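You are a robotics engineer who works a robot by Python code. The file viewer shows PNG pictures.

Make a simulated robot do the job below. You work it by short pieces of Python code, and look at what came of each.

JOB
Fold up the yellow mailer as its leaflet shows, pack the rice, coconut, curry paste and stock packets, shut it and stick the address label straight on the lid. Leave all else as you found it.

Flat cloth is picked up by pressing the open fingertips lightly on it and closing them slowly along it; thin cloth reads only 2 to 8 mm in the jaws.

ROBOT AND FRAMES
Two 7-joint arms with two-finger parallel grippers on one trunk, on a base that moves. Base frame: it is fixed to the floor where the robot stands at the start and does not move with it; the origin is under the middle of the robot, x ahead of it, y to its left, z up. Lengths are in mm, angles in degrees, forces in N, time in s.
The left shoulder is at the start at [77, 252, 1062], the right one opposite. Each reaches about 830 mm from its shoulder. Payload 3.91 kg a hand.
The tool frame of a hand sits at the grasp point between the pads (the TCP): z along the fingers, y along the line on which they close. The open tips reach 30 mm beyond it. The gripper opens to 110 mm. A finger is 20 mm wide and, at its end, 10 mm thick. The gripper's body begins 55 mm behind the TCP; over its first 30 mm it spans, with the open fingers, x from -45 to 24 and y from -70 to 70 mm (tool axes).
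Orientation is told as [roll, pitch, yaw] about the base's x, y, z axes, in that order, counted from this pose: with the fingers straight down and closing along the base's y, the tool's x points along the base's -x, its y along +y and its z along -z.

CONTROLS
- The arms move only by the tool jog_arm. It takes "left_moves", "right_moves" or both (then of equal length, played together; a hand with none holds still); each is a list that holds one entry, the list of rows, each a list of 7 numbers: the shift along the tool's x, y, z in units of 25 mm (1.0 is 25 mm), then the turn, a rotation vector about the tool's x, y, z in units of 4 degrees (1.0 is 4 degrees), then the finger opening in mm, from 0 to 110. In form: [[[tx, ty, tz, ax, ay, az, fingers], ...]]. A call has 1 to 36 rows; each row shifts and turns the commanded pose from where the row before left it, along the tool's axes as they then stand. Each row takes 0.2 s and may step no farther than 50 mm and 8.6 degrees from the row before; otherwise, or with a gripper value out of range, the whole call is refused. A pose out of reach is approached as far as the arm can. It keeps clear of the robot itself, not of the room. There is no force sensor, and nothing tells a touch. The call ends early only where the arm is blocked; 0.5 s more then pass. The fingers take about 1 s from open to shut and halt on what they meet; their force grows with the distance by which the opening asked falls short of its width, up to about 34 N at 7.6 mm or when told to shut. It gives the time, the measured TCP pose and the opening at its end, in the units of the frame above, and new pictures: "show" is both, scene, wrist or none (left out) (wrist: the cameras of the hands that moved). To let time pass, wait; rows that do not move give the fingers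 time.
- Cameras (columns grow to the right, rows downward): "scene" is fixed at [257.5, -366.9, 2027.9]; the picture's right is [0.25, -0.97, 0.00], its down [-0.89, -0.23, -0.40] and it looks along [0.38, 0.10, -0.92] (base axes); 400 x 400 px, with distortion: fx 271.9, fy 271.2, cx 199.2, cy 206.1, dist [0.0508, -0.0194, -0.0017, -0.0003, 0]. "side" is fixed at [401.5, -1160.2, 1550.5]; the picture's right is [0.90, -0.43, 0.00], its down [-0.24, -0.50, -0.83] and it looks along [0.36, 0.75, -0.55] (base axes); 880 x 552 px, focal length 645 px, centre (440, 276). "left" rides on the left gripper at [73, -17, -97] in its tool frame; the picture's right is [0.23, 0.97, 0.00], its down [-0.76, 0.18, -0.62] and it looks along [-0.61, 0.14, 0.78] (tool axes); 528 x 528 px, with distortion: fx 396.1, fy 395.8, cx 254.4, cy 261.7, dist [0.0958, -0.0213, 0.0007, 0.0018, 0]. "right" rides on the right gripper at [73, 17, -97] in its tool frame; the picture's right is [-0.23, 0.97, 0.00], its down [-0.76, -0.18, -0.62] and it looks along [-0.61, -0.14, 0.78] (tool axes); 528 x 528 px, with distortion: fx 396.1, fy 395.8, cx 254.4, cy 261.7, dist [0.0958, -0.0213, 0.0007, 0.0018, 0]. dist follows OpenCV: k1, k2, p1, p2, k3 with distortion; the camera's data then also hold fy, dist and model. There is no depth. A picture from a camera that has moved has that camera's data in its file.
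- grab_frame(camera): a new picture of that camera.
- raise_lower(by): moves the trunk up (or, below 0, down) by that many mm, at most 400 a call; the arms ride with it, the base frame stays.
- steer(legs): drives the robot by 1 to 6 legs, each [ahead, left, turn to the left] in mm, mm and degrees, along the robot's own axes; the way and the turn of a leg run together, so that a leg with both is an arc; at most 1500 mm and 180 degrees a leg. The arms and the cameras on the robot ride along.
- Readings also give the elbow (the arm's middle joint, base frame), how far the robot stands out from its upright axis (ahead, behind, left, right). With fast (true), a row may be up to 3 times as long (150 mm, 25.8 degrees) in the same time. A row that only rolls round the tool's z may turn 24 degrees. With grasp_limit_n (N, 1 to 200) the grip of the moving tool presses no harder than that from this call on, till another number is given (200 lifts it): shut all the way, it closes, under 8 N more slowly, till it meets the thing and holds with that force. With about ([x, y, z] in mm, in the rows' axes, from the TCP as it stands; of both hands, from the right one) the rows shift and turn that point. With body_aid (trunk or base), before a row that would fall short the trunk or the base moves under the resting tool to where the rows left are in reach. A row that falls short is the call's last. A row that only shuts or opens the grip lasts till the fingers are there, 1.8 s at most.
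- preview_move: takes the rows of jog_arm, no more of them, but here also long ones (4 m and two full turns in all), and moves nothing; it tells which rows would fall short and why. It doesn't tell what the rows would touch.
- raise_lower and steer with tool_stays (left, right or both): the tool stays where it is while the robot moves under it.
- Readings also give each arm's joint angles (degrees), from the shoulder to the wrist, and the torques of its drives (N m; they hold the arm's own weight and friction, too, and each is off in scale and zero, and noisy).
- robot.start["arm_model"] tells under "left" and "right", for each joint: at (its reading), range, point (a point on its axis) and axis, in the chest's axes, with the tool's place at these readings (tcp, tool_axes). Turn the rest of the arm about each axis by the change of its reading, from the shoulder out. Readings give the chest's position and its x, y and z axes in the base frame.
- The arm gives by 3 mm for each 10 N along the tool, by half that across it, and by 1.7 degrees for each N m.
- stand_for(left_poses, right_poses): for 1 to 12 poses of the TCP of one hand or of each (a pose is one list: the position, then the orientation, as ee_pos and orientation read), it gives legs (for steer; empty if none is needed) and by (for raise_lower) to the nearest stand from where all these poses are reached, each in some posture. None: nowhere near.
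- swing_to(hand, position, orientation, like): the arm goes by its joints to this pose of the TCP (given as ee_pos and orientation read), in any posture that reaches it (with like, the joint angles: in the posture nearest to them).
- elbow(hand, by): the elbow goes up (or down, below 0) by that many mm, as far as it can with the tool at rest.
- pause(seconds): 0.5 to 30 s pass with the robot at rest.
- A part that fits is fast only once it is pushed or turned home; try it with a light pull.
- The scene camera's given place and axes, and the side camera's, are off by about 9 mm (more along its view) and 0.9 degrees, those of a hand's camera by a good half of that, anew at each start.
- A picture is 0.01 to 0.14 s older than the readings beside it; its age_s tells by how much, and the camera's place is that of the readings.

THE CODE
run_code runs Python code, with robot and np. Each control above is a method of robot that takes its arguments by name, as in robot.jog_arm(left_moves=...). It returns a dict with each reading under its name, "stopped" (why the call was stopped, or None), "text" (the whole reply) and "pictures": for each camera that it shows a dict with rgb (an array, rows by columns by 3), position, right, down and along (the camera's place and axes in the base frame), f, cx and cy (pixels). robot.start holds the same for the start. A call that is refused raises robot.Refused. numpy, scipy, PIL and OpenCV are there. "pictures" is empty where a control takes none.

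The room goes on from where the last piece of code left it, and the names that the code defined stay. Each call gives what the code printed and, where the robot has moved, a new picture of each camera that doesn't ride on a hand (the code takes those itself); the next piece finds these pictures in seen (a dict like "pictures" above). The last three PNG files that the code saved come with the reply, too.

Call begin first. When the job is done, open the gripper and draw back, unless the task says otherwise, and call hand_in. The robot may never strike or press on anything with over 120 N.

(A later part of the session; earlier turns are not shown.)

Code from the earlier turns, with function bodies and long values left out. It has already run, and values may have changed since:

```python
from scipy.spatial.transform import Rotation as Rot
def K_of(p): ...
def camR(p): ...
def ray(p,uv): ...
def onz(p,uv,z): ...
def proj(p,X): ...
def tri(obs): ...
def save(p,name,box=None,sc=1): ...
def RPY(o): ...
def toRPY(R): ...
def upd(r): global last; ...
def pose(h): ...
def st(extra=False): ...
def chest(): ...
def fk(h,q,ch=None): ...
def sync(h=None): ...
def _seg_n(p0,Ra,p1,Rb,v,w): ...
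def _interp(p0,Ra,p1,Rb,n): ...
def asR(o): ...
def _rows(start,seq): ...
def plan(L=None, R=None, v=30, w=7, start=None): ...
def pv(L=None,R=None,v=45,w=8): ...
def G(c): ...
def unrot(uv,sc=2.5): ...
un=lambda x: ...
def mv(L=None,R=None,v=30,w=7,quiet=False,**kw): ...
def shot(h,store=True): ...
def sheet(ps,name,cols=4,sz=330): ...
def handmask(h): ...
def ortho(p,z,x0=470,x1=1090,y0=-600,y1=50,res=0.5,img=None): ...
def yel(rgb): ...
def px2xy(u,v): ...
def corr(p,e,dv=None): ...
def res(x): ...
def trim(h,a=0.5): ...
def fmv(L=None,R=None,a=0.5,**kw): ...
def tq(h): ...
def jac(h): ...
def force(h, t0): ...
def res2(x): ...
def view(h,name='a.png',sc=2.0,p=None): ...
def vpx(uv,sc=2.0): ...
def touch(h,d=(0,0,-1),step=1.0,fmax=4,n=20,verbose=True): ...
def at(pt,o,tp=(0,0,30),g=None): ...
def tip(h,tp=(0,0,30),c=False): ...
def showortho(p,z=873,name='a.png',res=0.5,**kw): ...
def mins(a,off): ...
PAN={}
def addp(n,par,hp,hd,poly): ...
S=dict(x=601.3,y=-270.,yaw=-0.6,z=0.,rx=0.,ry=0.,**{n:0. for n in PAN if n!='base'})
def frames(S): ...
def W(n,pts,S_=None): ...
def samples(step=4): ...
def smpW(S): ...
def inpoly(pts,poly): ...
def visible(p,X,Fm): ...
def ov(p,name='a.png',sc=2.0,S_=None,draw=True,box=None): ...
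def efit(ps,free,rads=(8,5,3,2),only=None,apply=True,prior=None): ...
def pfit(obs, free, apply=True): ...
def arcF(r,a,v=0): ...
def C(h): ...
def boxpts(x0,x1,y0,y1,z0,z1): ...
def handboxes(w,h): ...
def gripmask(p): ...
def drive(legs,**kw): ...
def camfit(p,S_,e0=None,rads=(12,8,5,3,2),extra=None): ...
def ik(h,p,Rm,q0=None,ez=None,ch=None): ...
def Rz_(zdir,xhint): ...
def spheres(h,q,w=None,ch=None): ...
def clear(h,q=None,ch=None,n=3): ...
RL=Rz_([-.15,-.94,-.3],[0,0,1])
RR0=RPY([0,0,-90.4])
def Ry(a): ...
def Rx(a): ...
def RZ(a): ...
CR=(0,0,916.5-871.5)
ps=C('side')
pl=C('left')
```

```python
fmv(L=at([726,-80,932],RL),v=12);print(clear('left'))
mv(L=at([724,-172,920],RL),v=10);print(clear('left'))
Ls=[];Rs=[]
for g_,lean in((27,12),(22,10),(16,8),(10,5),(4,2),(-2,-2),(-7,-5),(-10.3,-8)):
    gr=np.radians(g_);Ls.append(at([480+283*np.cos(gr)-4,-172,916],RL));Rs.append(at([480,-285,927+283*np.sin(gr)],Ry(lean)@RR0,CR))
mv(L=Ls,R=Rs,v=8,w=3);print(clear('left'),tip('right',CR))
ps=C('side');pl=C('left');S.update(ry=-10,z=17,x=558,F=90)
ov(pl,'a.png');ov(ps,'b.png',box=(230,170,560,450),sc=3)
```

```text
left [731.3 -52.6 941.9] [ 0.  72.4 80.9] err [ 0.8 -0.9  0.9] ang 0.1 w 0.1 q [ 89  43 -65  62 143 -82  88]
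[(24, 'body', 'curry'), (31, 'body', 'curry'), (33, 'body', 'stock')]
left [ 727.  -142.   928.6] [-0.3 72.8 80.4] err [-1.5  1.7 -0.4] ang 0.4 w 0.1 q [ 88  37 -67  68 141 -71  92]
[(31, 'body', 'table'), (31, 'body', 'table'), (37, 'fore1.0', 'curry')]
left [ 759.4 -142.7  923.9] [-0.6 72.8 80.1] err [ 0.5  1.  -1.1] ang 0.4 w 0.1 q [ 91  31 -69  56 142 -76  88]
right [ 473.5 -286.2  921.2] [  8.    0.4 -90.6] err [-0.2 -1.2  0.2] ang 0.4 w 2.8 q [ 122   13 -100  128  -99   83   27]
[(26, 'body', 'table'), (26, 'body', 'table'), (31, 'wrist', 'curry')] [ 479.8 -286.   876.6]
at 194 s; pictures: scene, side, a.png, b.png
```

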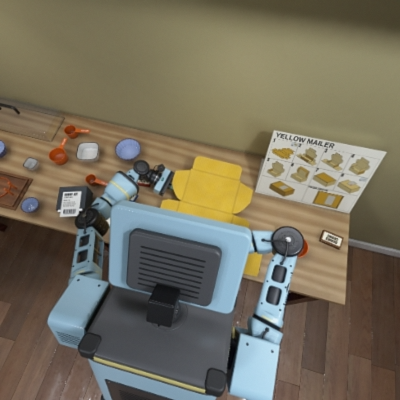

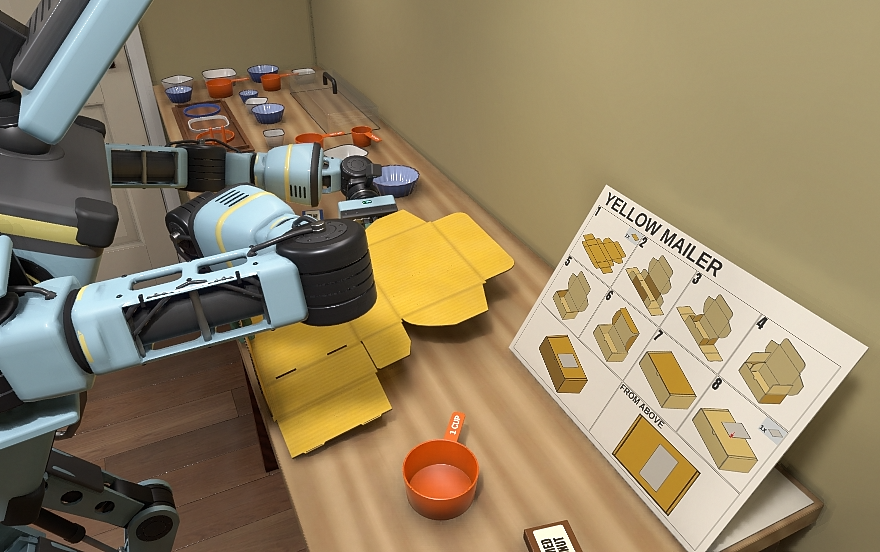

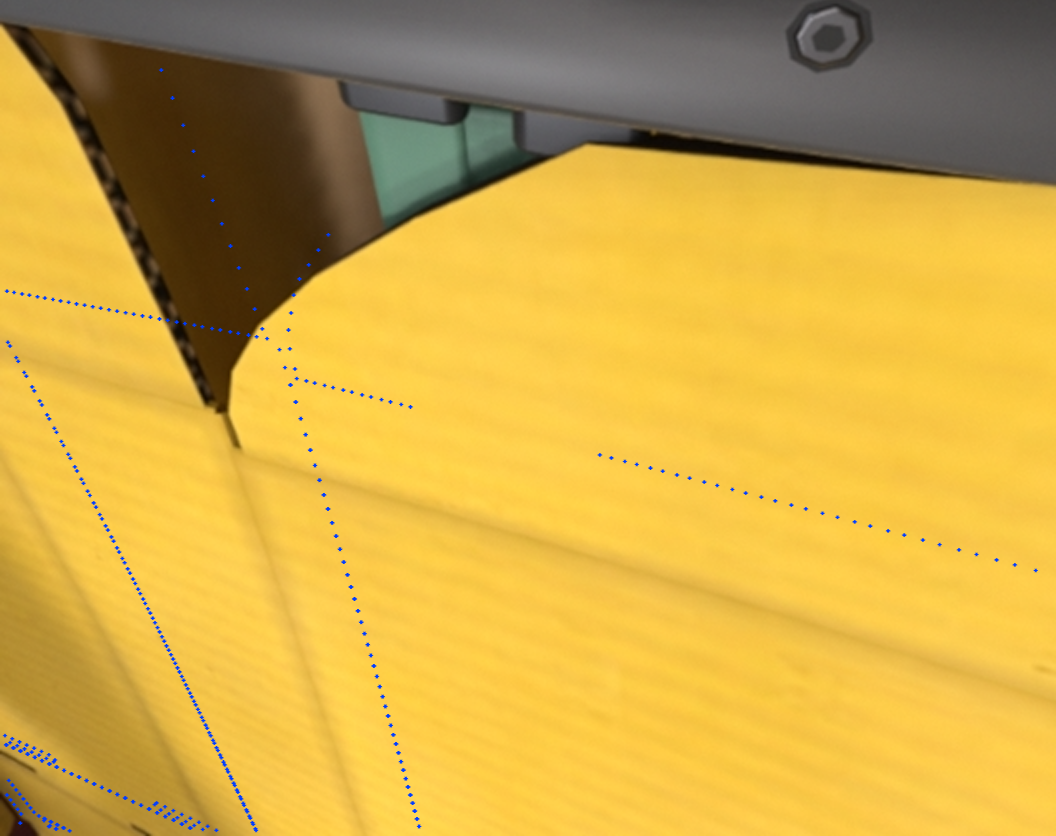

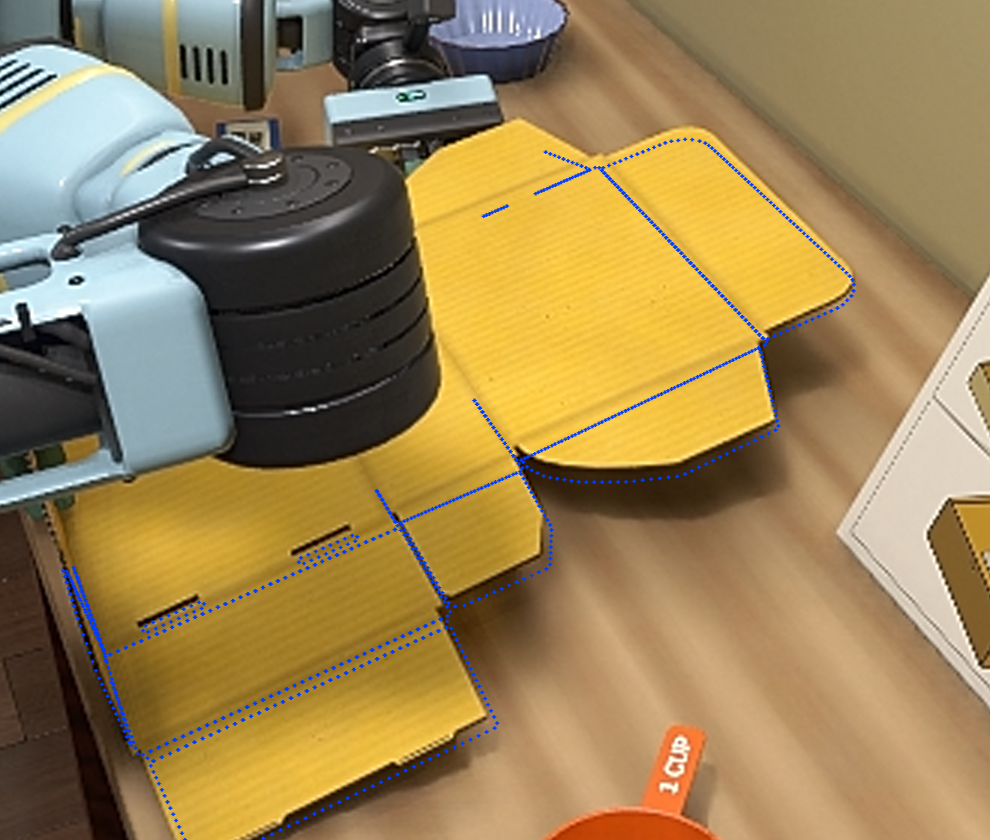

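```python
mv(R=at([480,-285,872],Ry(-9)@RR0,CR),v=3)
mv(R=(None,None,24));upd(robot.pause(seconds=0.5))
fmv(R=at([468,-285,945],Ry(-9)@RR0,CR),v=10)
fmv(R=([552,-255,1000],RR0,70))
pr=C('right');ps=C('side');pl=C('left')
S.update(z=16,ry=-11,rx=1,DL=10)
efit([ps,pr],['x','y','yaw','z','ry','rx','B','lid','F','OR','OL'],rads=(10,6,4,2))
ov(pr,'a.png');ov(ps,'b.png',box=(230,170,560,480),sc=3)
```

```text
right [ 471.3 -284.8  918.2] [  9.    0.2 -90.6] err [-1.7  0.2  1.8] ang 0.2 w 2.8 q [ 122   12 -101  129 -101   83   28]
right [ 471.6 -286.2  916.7] [  9.    0.2 -90.7] err [-1.4 -1.2  0.3] ang 0.3 w 23.5 q [ 122   12 -101  129 -101   83   28]
right [ 458.7 -286.5  990.1] [  9.1   0.2 -90.6] err [-2.3 -1.5  0.7] ang 0.3 w 23.5 q [128  13 -92 130 -89  87  28]
right [ 549.5 -255.2  999.8] [ -0.1   0.3 -90.2] err [-2.5 -0.2 -0.2] ang 0.4 w 70.7 q [125  12 -90 106 -82  89   5]
{'x': 554.4, 'y': -273.7, 'yaw': -1.3, 'z': 23.7, 'ry': -9.3, 'rx': 4.2, 'B': 3.9, 'lid': -5.5, 'F': 85.7, 'OR': 1.7, 'OL': 0.0} n 978 med 0.50
at 199 s; pictures: scene, side, a.png, b.png
```

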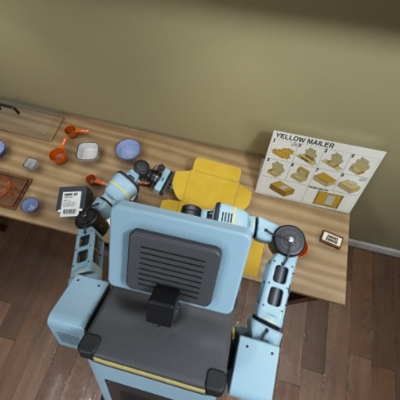

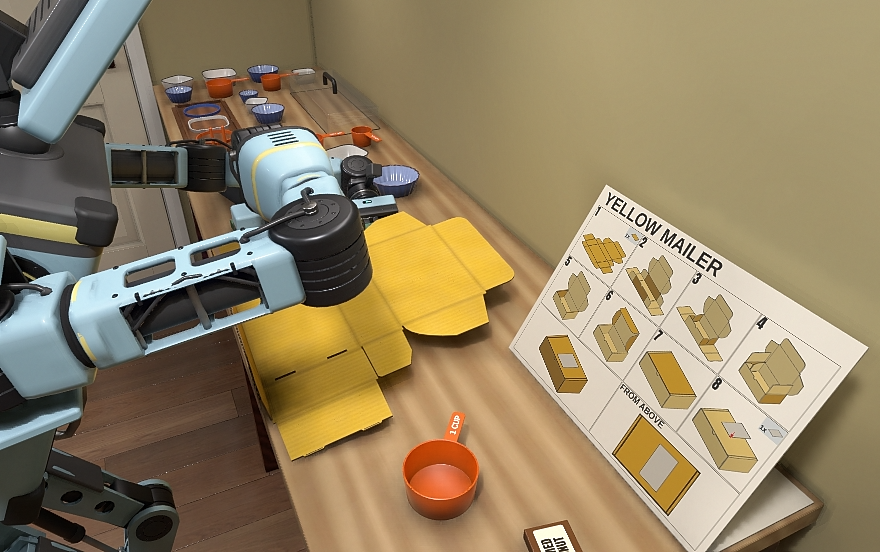

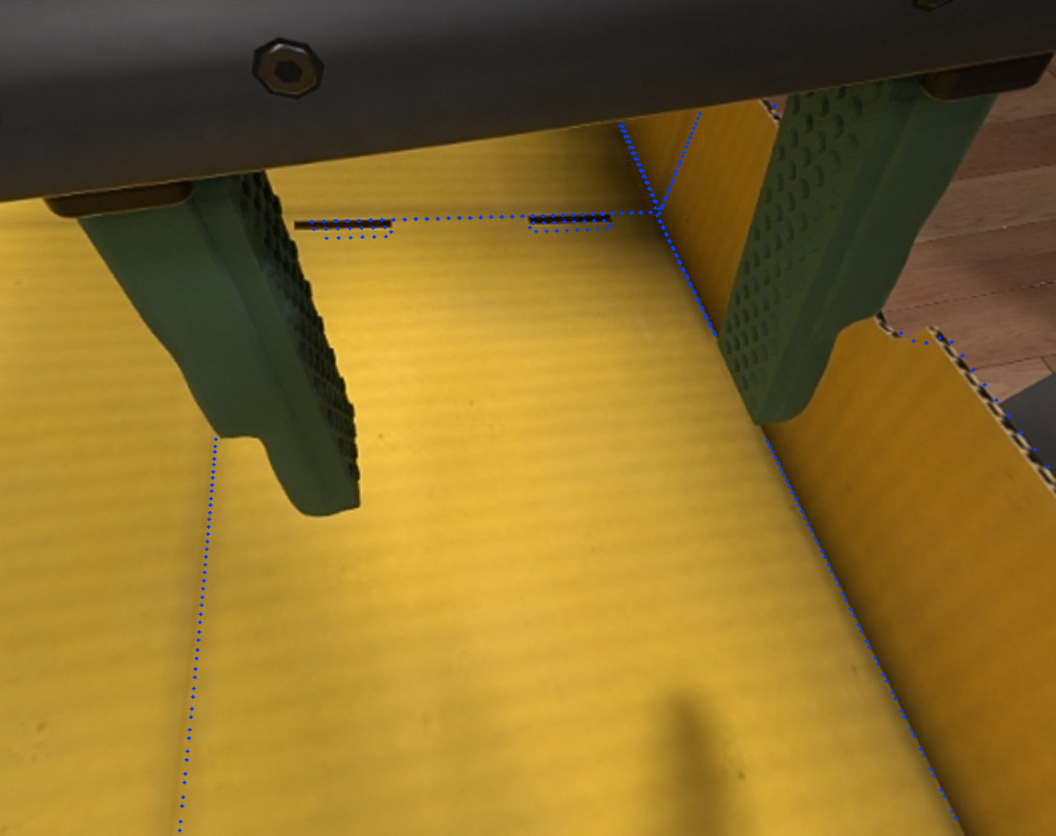

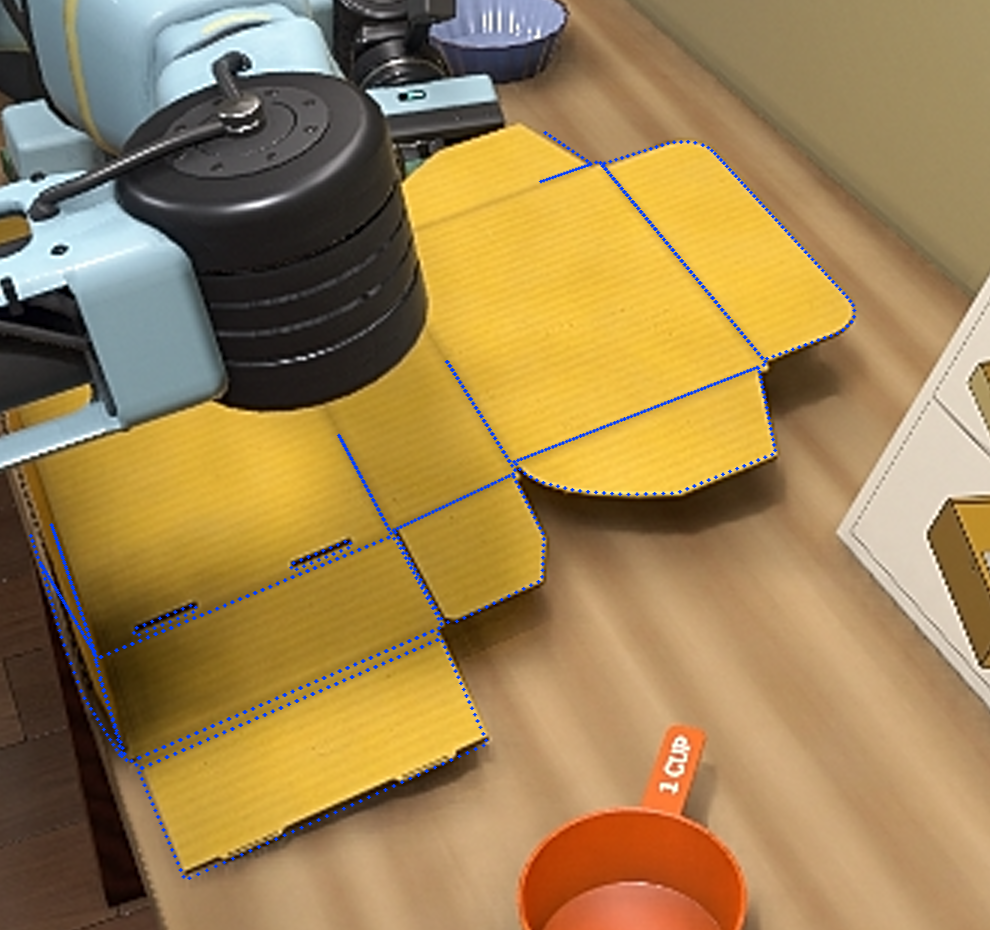

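```python
fmv(R=([548,-255,945],),v=15)
mv(R=([548,-255,910],),v=5);tR=tq('right')
mv(R=([548,-255,894],),v=4);print(force('right',tR))
pr=C('right');ps=C('side');pl=C('left')
S.update(z=0,ry=0,rx=0,B=25,lid=5,OR=0,OL=0,x=556)
ov(ps,'b.png',box=(230,150,560,480),sc=3);ov(pl,'a.png')
```

```text
right [ 547.8 -255.2  944.6] [  0.    0.4 -90.3] err [-0.2 -0.2 -0.4] ang 0.3 w 70.7 q [121  11 -95 107 -87  84   6]
right [ 550.4 -254.2  911.9] [  0.8   0.3 -90.4] err [2.4 0.8 1.9] ang 0.8 w 70.4 q [118  11 -98 107 -92  82   7]
right [ 550.9 -254.2  902.5] [  0.1   0.3 -90.2] err [2.9 0.8 8.5] ang 0.2 w 70.4 q [117  11 -99 106 -92  81   6]
[-1.5 -3.3 15.9]
at 203 s; pictures: scene, side, b.png, a.png
```

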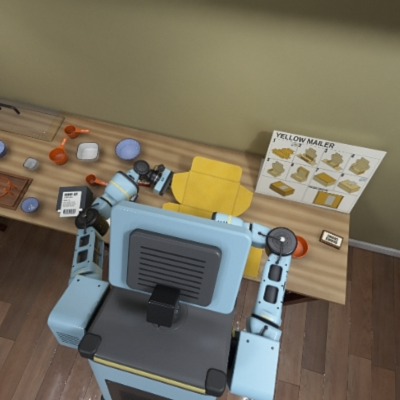

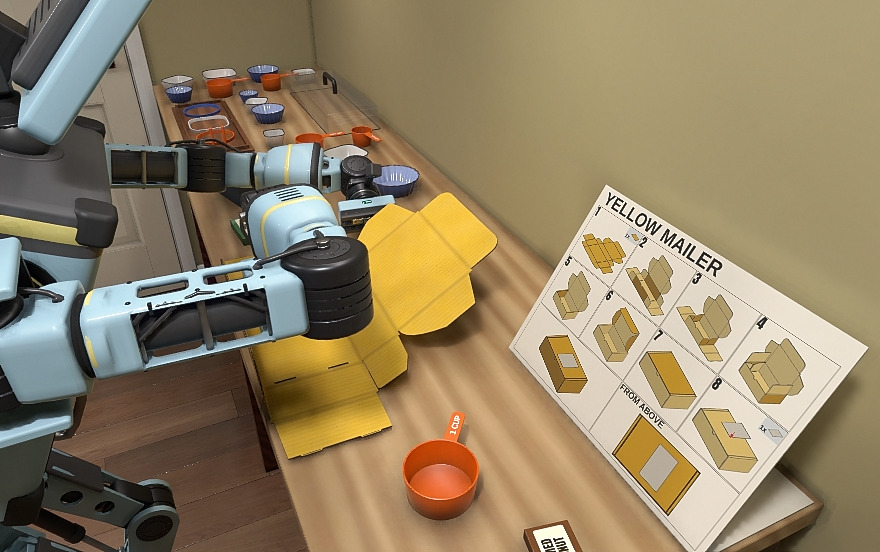

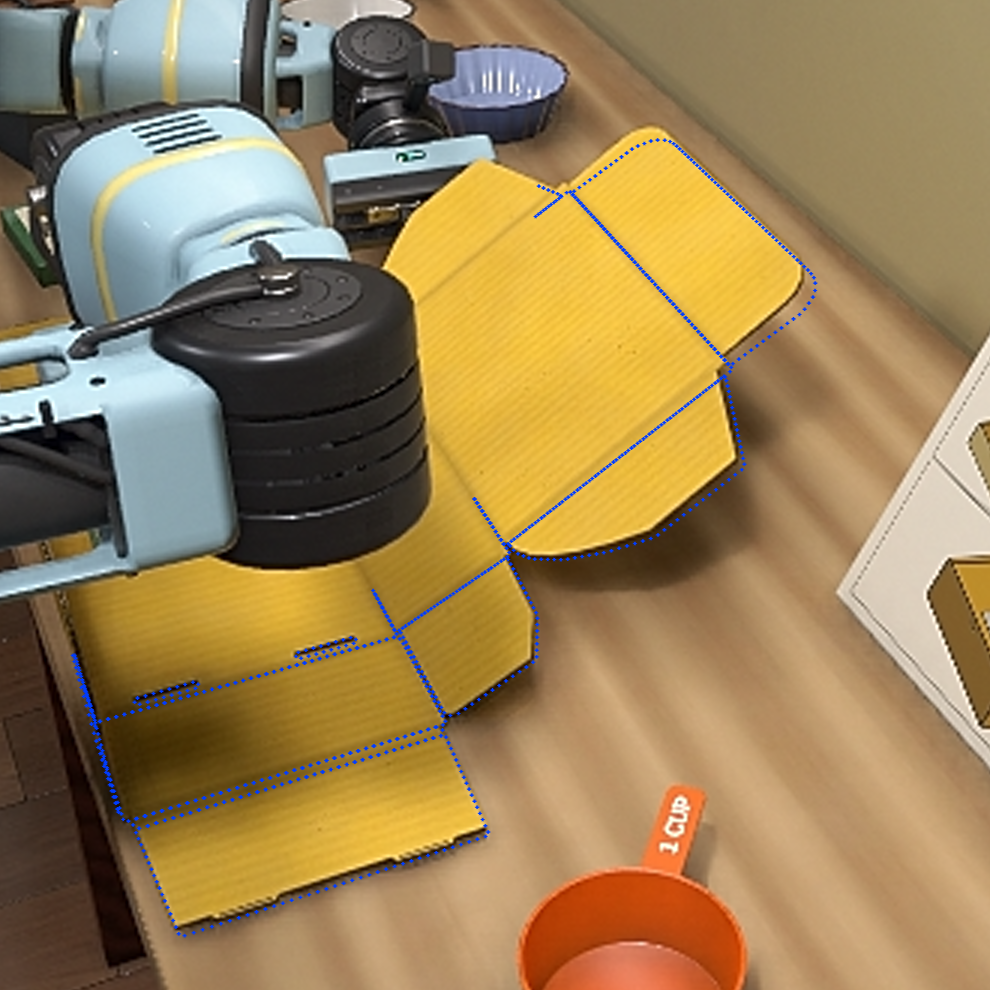

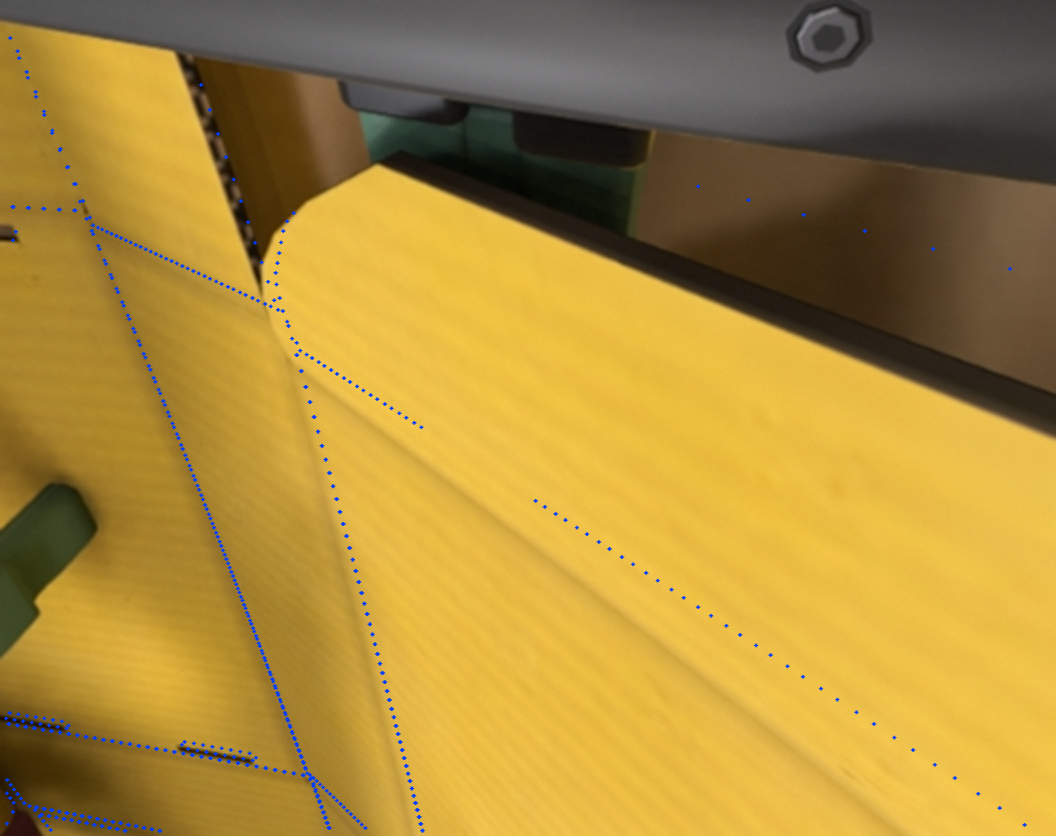

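```python
S['DL']=15
efit([ps,pr,pl],['x','y','yaw','B','lid','DL','T','F'])
def arcB(r,a,v): return W('base',[79.3+r*np.cos(np.radians(a)),v,r*np.sin(np.radians(a))])
t_=tip('left');print(t_,np.hypot(t_[0]-S['x']-79.3,t_[2]-871.4),np.degrees(np.arctan2(t_[2]-871.4,t_[0]-S['x']-79.3)))
tL=tq('left')
for a,r_,ax_ in((30,122,.17),(42,117,.2),(54,112,.24)):
    RL=Rz_([-ax_,-.94,-.28],[0,0,1])
    mv(L=at(arcB(r_,a,103),RL),v=7);print(force('left',tL),clear('left'))
ps=C('side');pl=C('left');S.update(B=57,lid=10)
efit([ps],['B','lid','T'],only=['B','lid','T','DR','eBR'],rads=(16,10,6,3))
ov(ps,'b.png',box=(230,100,560,480),sc=3);ov(pl,'a.png')
```

```text
{'x': 555.5, 'y': -272.3, 'yaw': -1.4, 'B': 27.3, 'lid': 5.6, 'DL': 6.7, 'T': -5.8, 'F': 77.3} n 871 med 0.53
[ 752.1 -170.4  915.4] 125.27980900064122 20.576158252166938
left [ 746.9 -144.9  940.3] [-0.8 73.8 79.1] err [-1.2  0.7 -0.5] ang 0.3 w 0.1 q [ 91  33 -68  60 142 -76  90]
[1.4 0.4 0.7] [(41, 'body', 'table'), (42, 'body', 'table'), (46, 'fore1.0', 'curry')]
left [ 728.6 -144.7  957.3] [-0.2 74.1 77.8] err [-1.7  0.6 -0.8] ang 0.3 w 0.1 q [ 91  36 -67  67 142 -75  93]
[ 1.  -0.8  1.1] [(58, 'fore0.6', 'stock'), (59, 'body', 'table'), (59, 'body', 'table')]
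left [ 708.8 -144.   970.6] [-1.1 73.8 74.9] err [-1.5  1.1  0.3] ang 0.4 w 0.1 q [ 91  39 -67  73 142 -75  94]
[ 2.2 -2.7  3.2] [(68, 'fore0.6', 'rice'), (68, 'fore0.6', 'stock'), (72, 'body', 'table')]
{'B': 58.8, 'lid': 8.5, 'T': -0.6} n 302 med 0.50
at 206 s; pictures: scene, side, b.png, a.png
```

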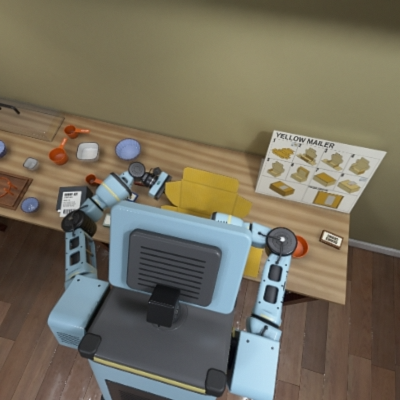

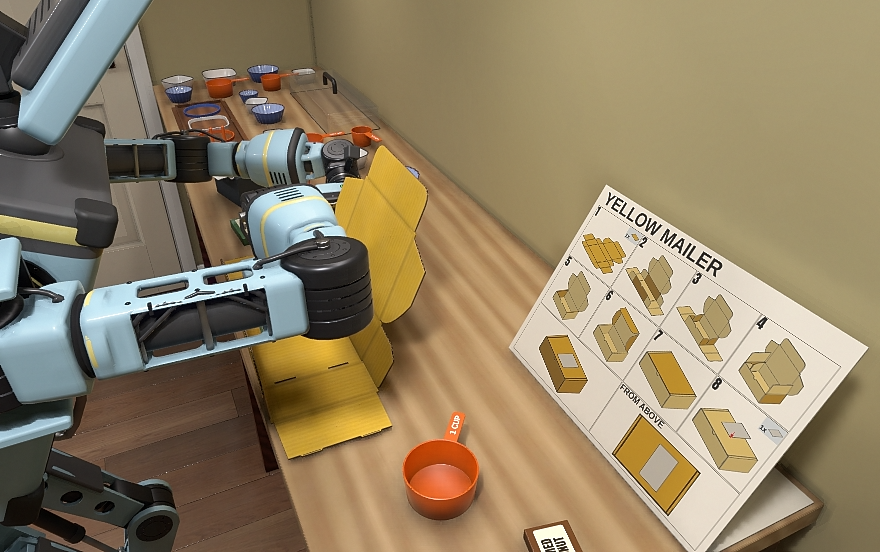

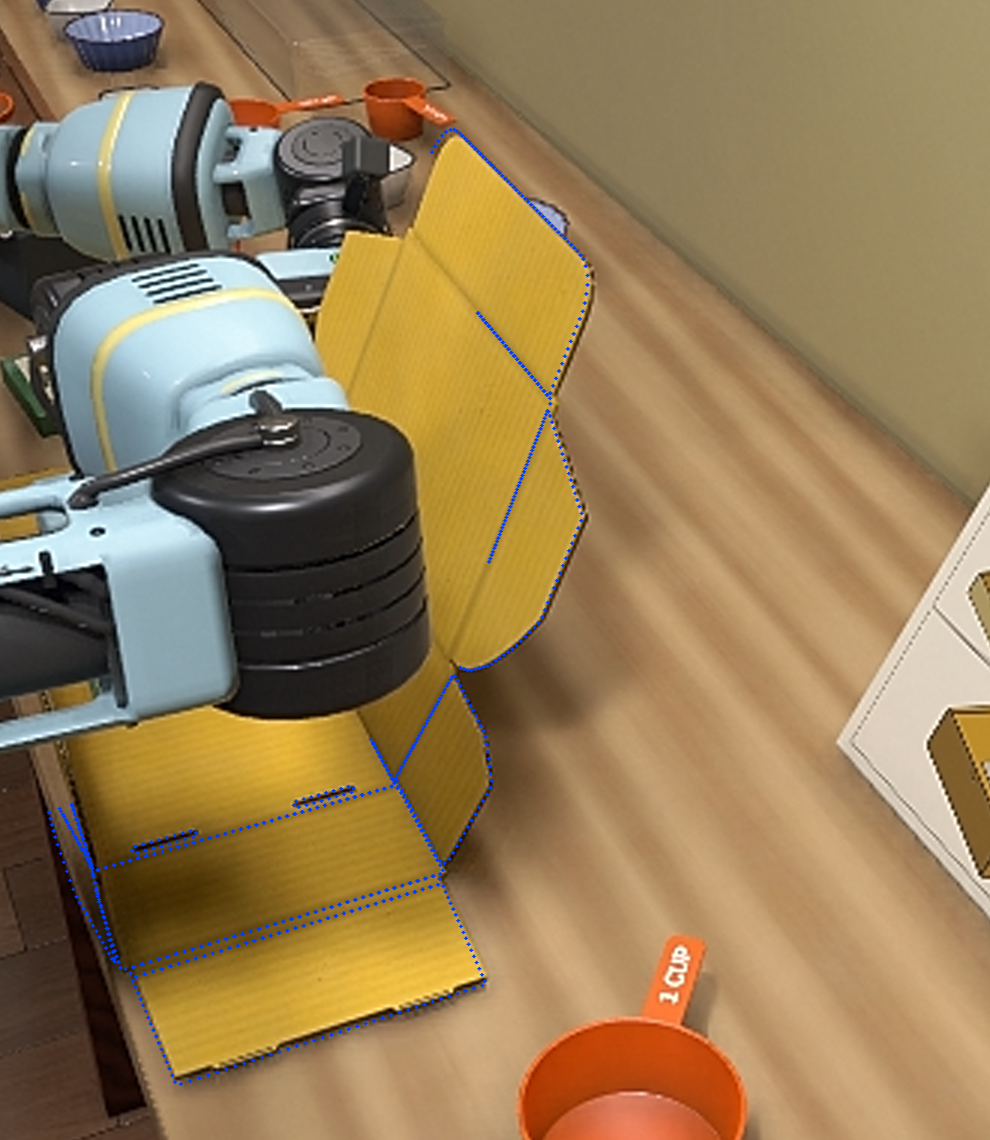

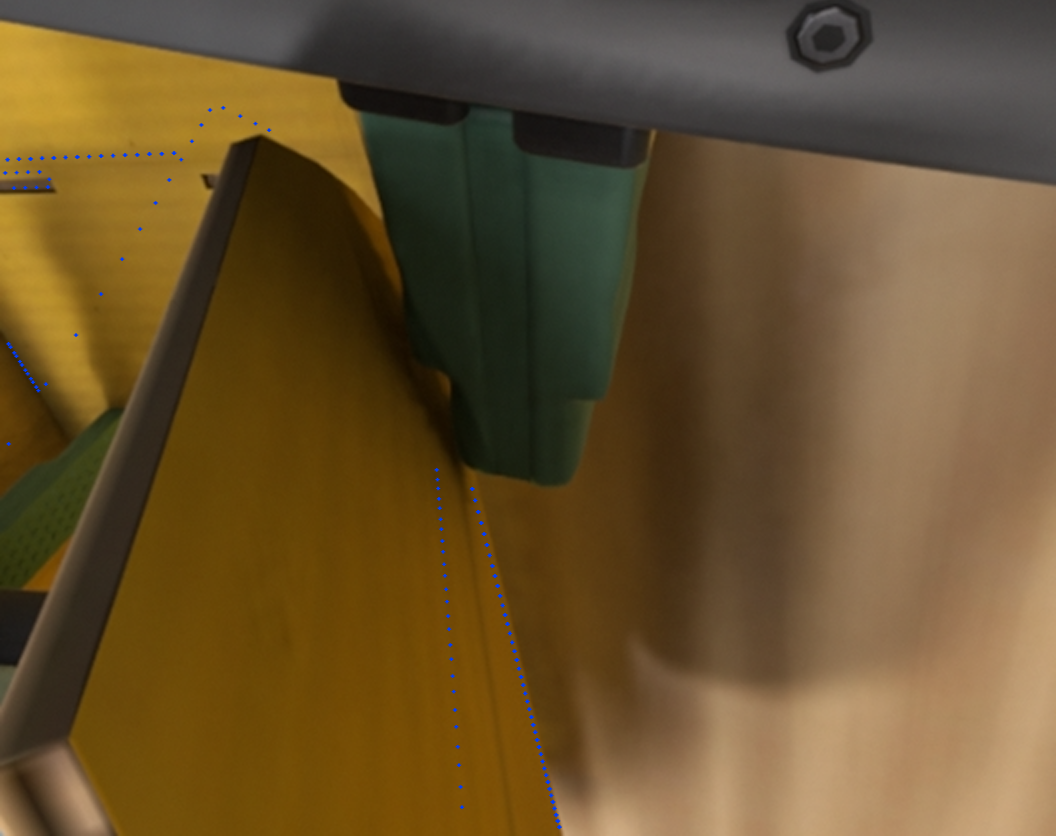

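```python
for a,r_,ax_ in((65,108,.28),(75,105,.3)):
    RL=Rz_([-ax_,-.92,-.3],[0,0,1])
    mv(L=at(arcB(r_,a,101),RL),v=7);print(force('left',tL))
ps=C('side');S.update(B=79,lid=9)
efit([ps],['B','lid'],only=['B','lid','T','DR','eBR'],rads=(10,6,3))
mv(L=[at(arcB(110,a,101),RL) for a in(65,55,45,34)],v=7)
mv(R=([549,-255,1000],),v=12);trim('right')
RH=Rx(20)@RPY([0,0,-91.4])
pt=W('base',[-8,-205]);print(pt)
fmv(R=at([pt[0],pt[1],960],RH,g=100))
ps=C('side');pr=C('right');pl=C('left');S.update(B=45,lid=-2,DL=0,F=85,T=0)
efit([ps,pr,pl],['x','y','yaw','B','lid','F','DL'],rads=(12,8,5,3));ov(pr,'a.png');ov(pl,'b.png');print(clear('right'))
```

```text
left [ 690.7 -144.   979.5] [-0.8 72.6 72.4] err [-0.6  3.1  1.3] ang 0.3 w 0.1 q [ 92  40 -68  77 143 -75  96]
[ 1.1 -0.6  4.3]
left [ 672.6 -144.9  982.3] [-0.3 72.9 71.7] err [-0.8  1.9  0.6] ang 0.2 w 0.1 q [ 91  42 -68  81 143 -74  97]
[ 0.9 -1.2  4.1]
{'B': 79.4, 'lid': 6.6} n 88 med 0.50
left [ 734.3 -147.3  942. ] [-0.3 73.  71.7] err [-3.1  1.1  0.2] ang 0.2 w 0.1 q [ 92  30 -68  55 141 -85  87]
right [ 549.1 -254.  1000.3] [  0.2   0.3 -90.2] err [0.1 1.  0.3] ang 0.2 w 70.3 q [125  11 -90 106 -82  89   6]
[ 542.5 -477.1  871.4]
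right [ 542.1 -485.8  988. ] [ -0.6  19.7 -91.7] err [-0.4  1.5 -0.2] ang 0.4 w 100.4 q [116  65 -85 130 -78  76 -24]
{'x': 551.9, 'y': -275.0, 'yaw': -0.9, 'B': 42.5, 'lid': 1.2, 'F': 76.7, 'DL': -0.0} n 896 med 0.89
[(125, 'body', 'handle'), (137, 'body', 'cup'), (145, 'body', 'handle')]
at 215 s; pictures: scene, side, a.png, b.png
```

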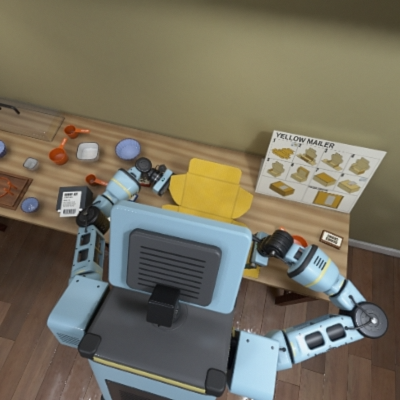

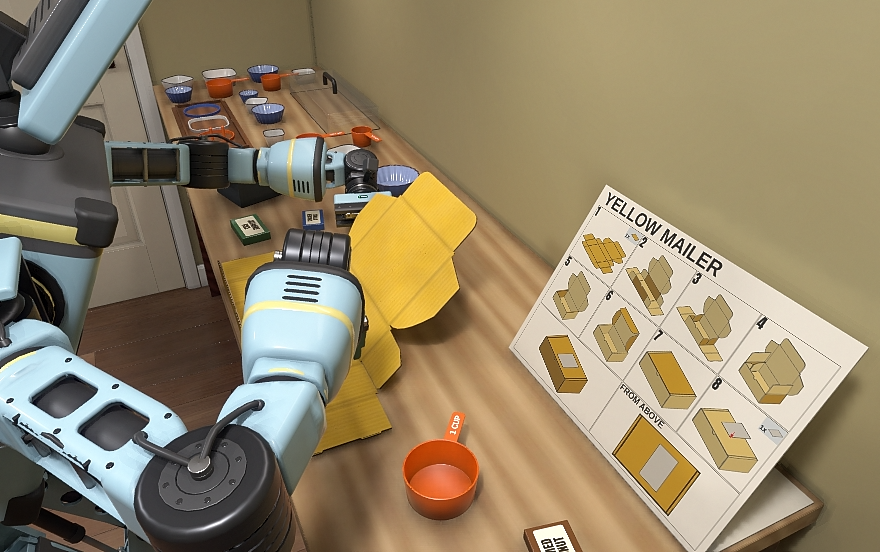

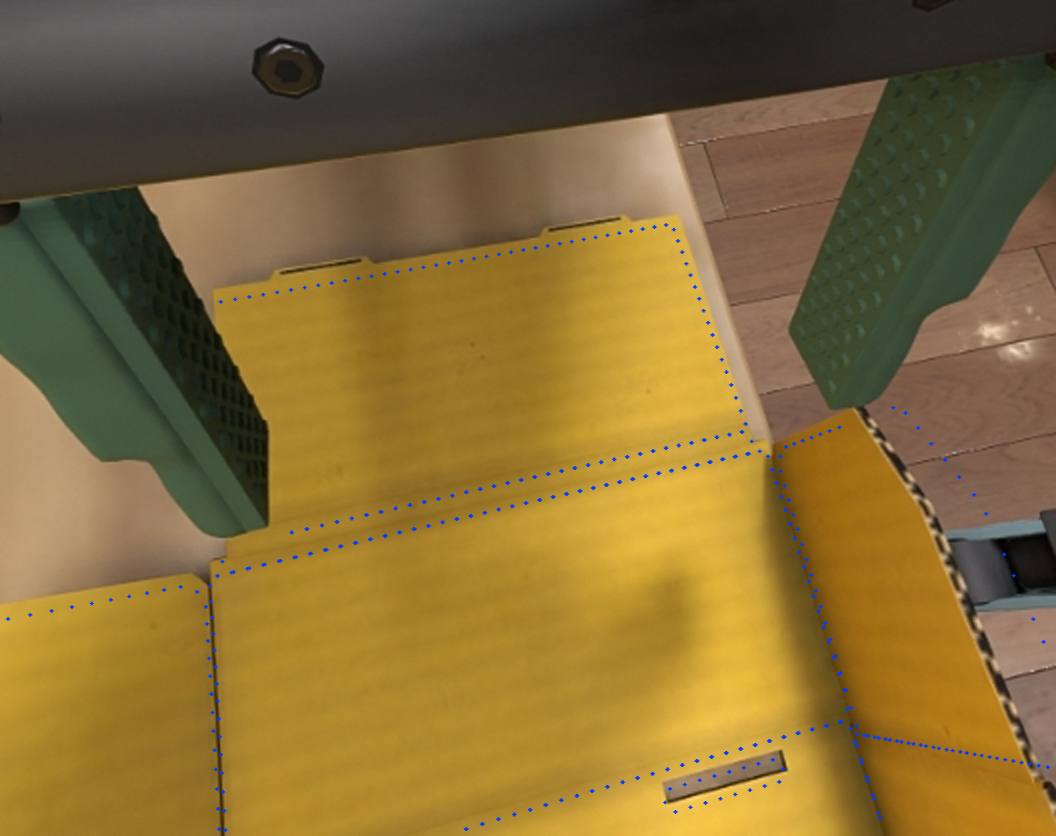

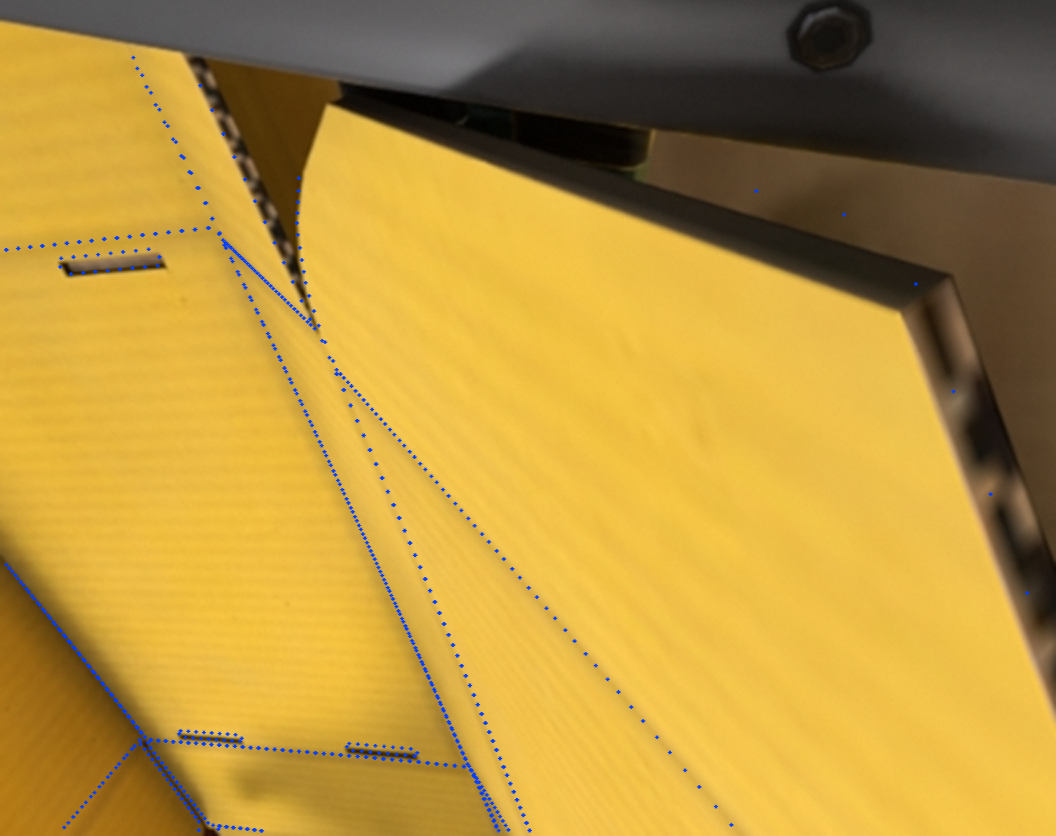

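```python
RH=Rx(27)@RPY([0,0,-91.2])
pt=W('base',[-6,-230])
fmv(R=at([pt[0],pt[1],890],RH,(-10,0,30),g=100),v=15)
mv(R=at([pt[0],pt[1],877],RH,(-10,0,30)),v=5);tR=tq('right')
mv(R=at([pt[0],pt[1],862],RH,(-10,0,30)),v=4);print(force('right',tR),clear('right'))
pr=C('right');pl=C('left');efit([pr,pl],['x','y','yaw','B','lid','F','DL'],rads=(12,8,5,3))
tL=tq('left')
for a,r_ in((55,108),(75,105),(90,102),(105,100)):
    mv(L=at(arcB(r_,a,100),RL),v=7);print(force('left',tL),force('right',tR))
pr=C('right');pl=C('left');ps=C('side');S.update(B=108,lid=9)
efit([pr,pl,ps],['x','y','yaw','B','lid'],rads=(12,8,5,3));ov(pr,'a.png');ov(pl,'b.png')
```

```text
right [ 543.  -510.4  921.1] [ -0.5  26.9 -91.4] err [ 0.4 -0.8 -0.2] ang 0.2 w 100.4 q [105  72 -88 128 -82  64 -37]
right [ 542.5 -509.   909.9] [ -0.4  26.9 -91.3] err [-0.1  0.6  1.6] ang 0.2 w 100.4 q [104  71 -88 128 -83  62 -37]
right [ 542.2 -509.3  904. ] [  0.   27.1 -91.1] err [-0.4  0.3 10.7] ang 0.6 w 100.4 q [103  71 -88 127 -84  62 -38]
[-2.7 -1.9 20.5] [(56, 'body', 'handle'), (57, 'body', 'cup'), (61, 'body', 'handle')]
{'x': 549.4, 'y': -277.5, 'yaw': -0.1, 'B': 41.5, 'lid': 2.3, 'F': 122.2, 'DL': -5.4} n 351 med 0.87
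left [ 698.5 -150.8  968.3] [-0.4 73.  71.5] err [-1.2 -0.2 -0.5] ang 0.3 w 0.1 q [ 92  38 -68  72 143 -78  94]
[ 0.2 -0.6 -0.6] [-3.6 -1.8 19.1]
left [ 664.5 -149.1  982.2] [-0.5 72.9 71.6] err [-0.5  1.5  0.5] ang 0.2 w 0.1 q [ 90  43 -67  84 142 -73  98]
[ 2.6 -2.1  0.6] [-2.2 -0.  18.4]
left [ 637.1 -149.3  982.6] [-0.6 73.  71.4] err [-0.7  1.2  0.3] ang 0.3 w 0.1 q [ 89  47 -68  91 143 -69  98]
[ 3.  -3.1  1.1] [-1.8 -0.6 18.5]
left [ 611.6 -149.1  977.5] [-0.7 72.8 71.4] err [-0.3  1.3  0.6] ang 0.2 w 0.1 q [ 87  50 -68  98 142 -66  99]
[ 4.3 -4.7  1.8] [-2.8 -1.4 19.8]
{'x': 549.5, 'y': -276.2, 'yaw': -0.4, 'B': 107.1, 'lid': 10.7} n 716 med 0.52
at 225 s; pictures: scene, side, a.png, b.png
```

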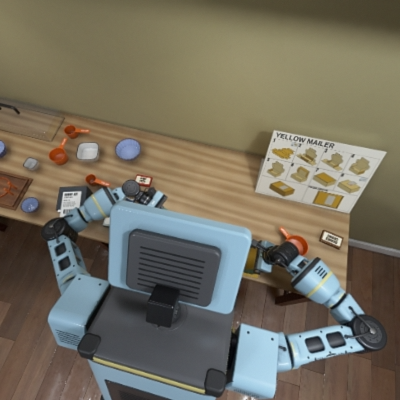

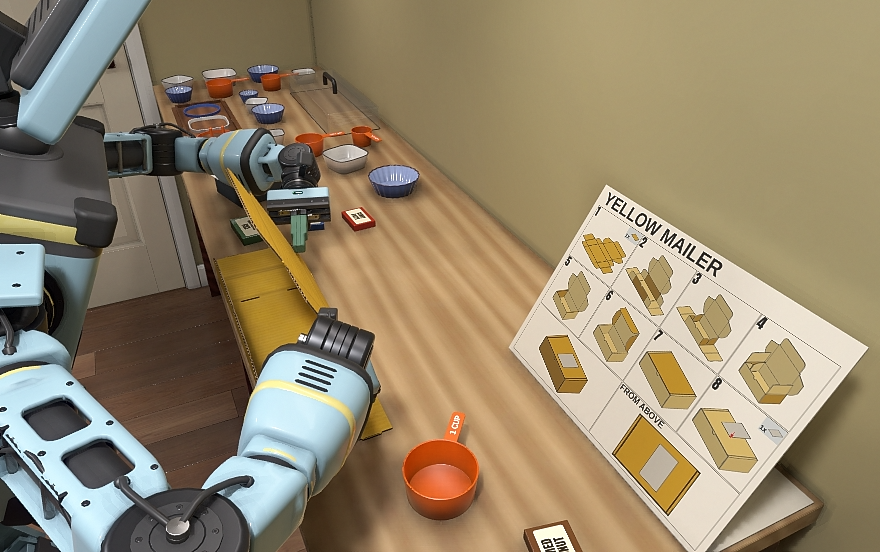

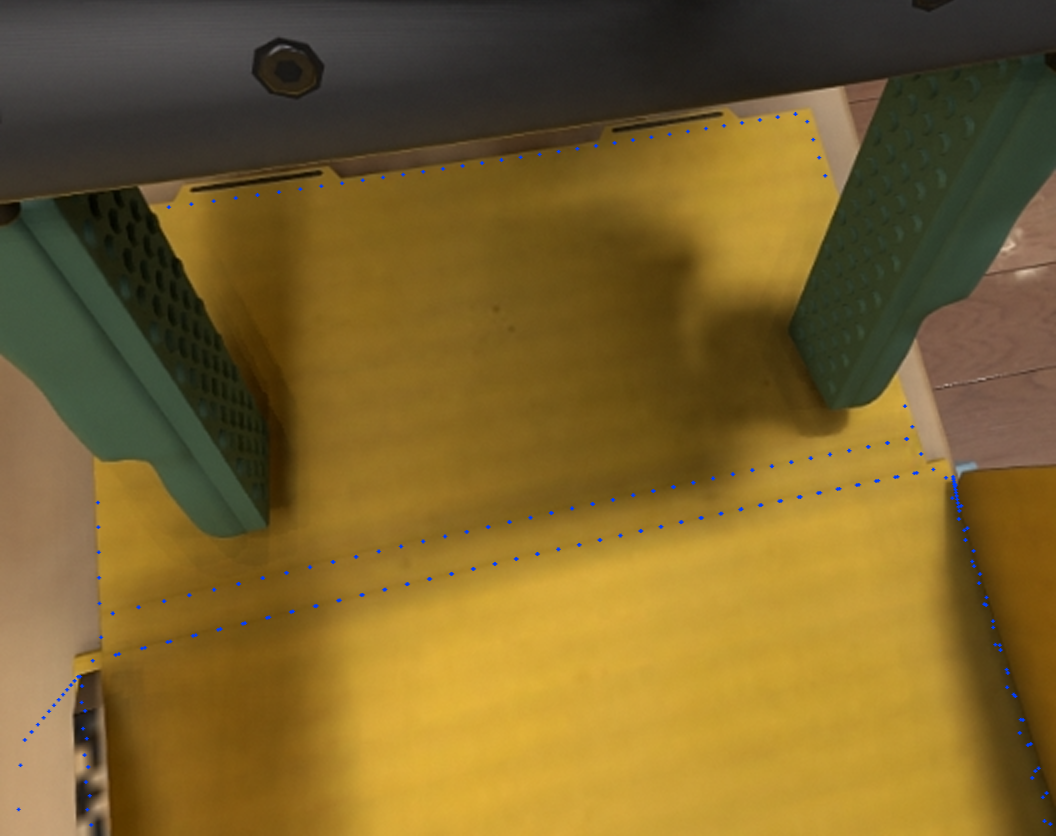

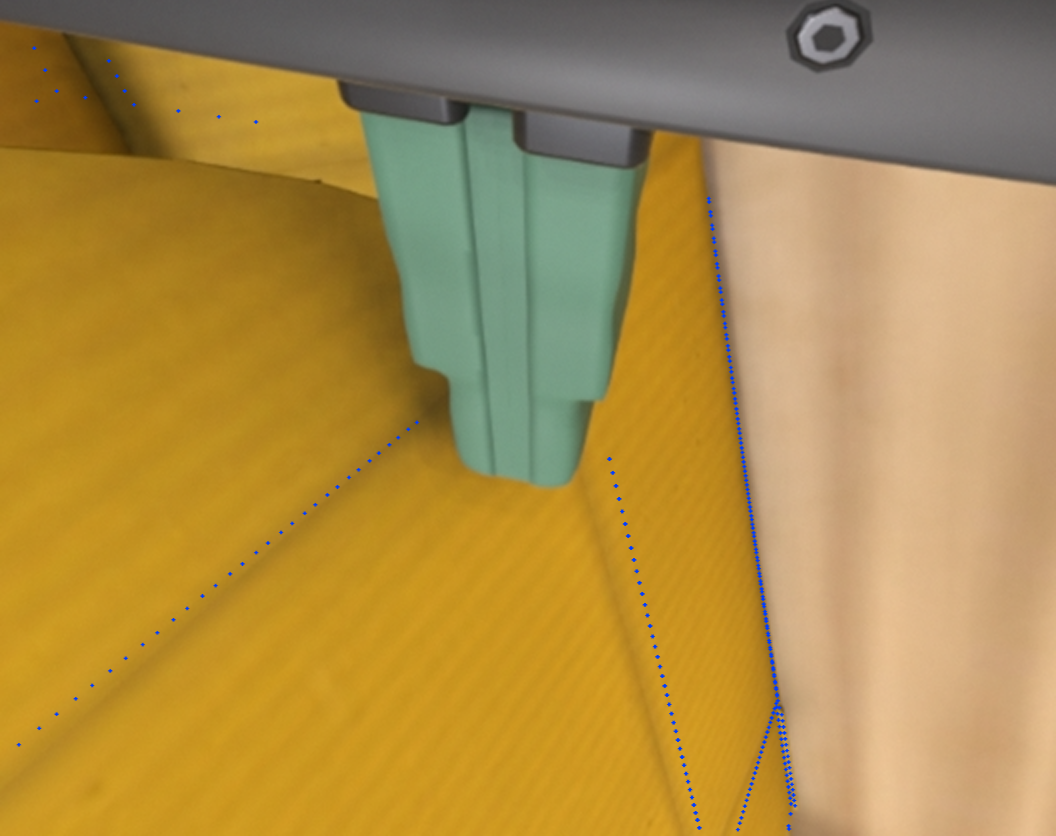

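```python
S['F']=86
for a,r_ in((118,100),(128,100)):
    mv(L=at(arcB(r_,a,100),RL),v=6);print(force('left',tL),force('right',tR))
pr=C('right');pl=C('left');ps=C('side');S.update(B=130,lid=13)
efit([pr,pl,ps],['x','y','yaw','B','lid'],rads=(12,8,5,3));ov(ps,'a.png',box=(100,100,460,480),sc=3);ov(pl,'b.png')
```

```text
left [ 590.6 -147.1  969. ] [-0.8 72.9 71.3] err [-0.9  2.1  0.4] ang 0.3 w 0.1 q [ 85  53 -68 103 142 -63  99]
[ 5.5 -6.3  2.9] [-3.   0.9 20. ]
left [ 576.6 -146.2  958.8] [-0.7 73.  71.4] err [-0.3  2.8 -0.3] ang 0.3 w 0.1 q [ 83  54 -68 105 142 -62  98]
[ 7.1 -5.7  4.2] [-2.6  0.8 19.4]
{'x': 546.1, 'y': -276.2, 'yaw': 0.6, 'B': 131.2, 'lid': 4.4} n 696 med 0.90
at 227 s; pictures: scene, side, a.png, b.png
```

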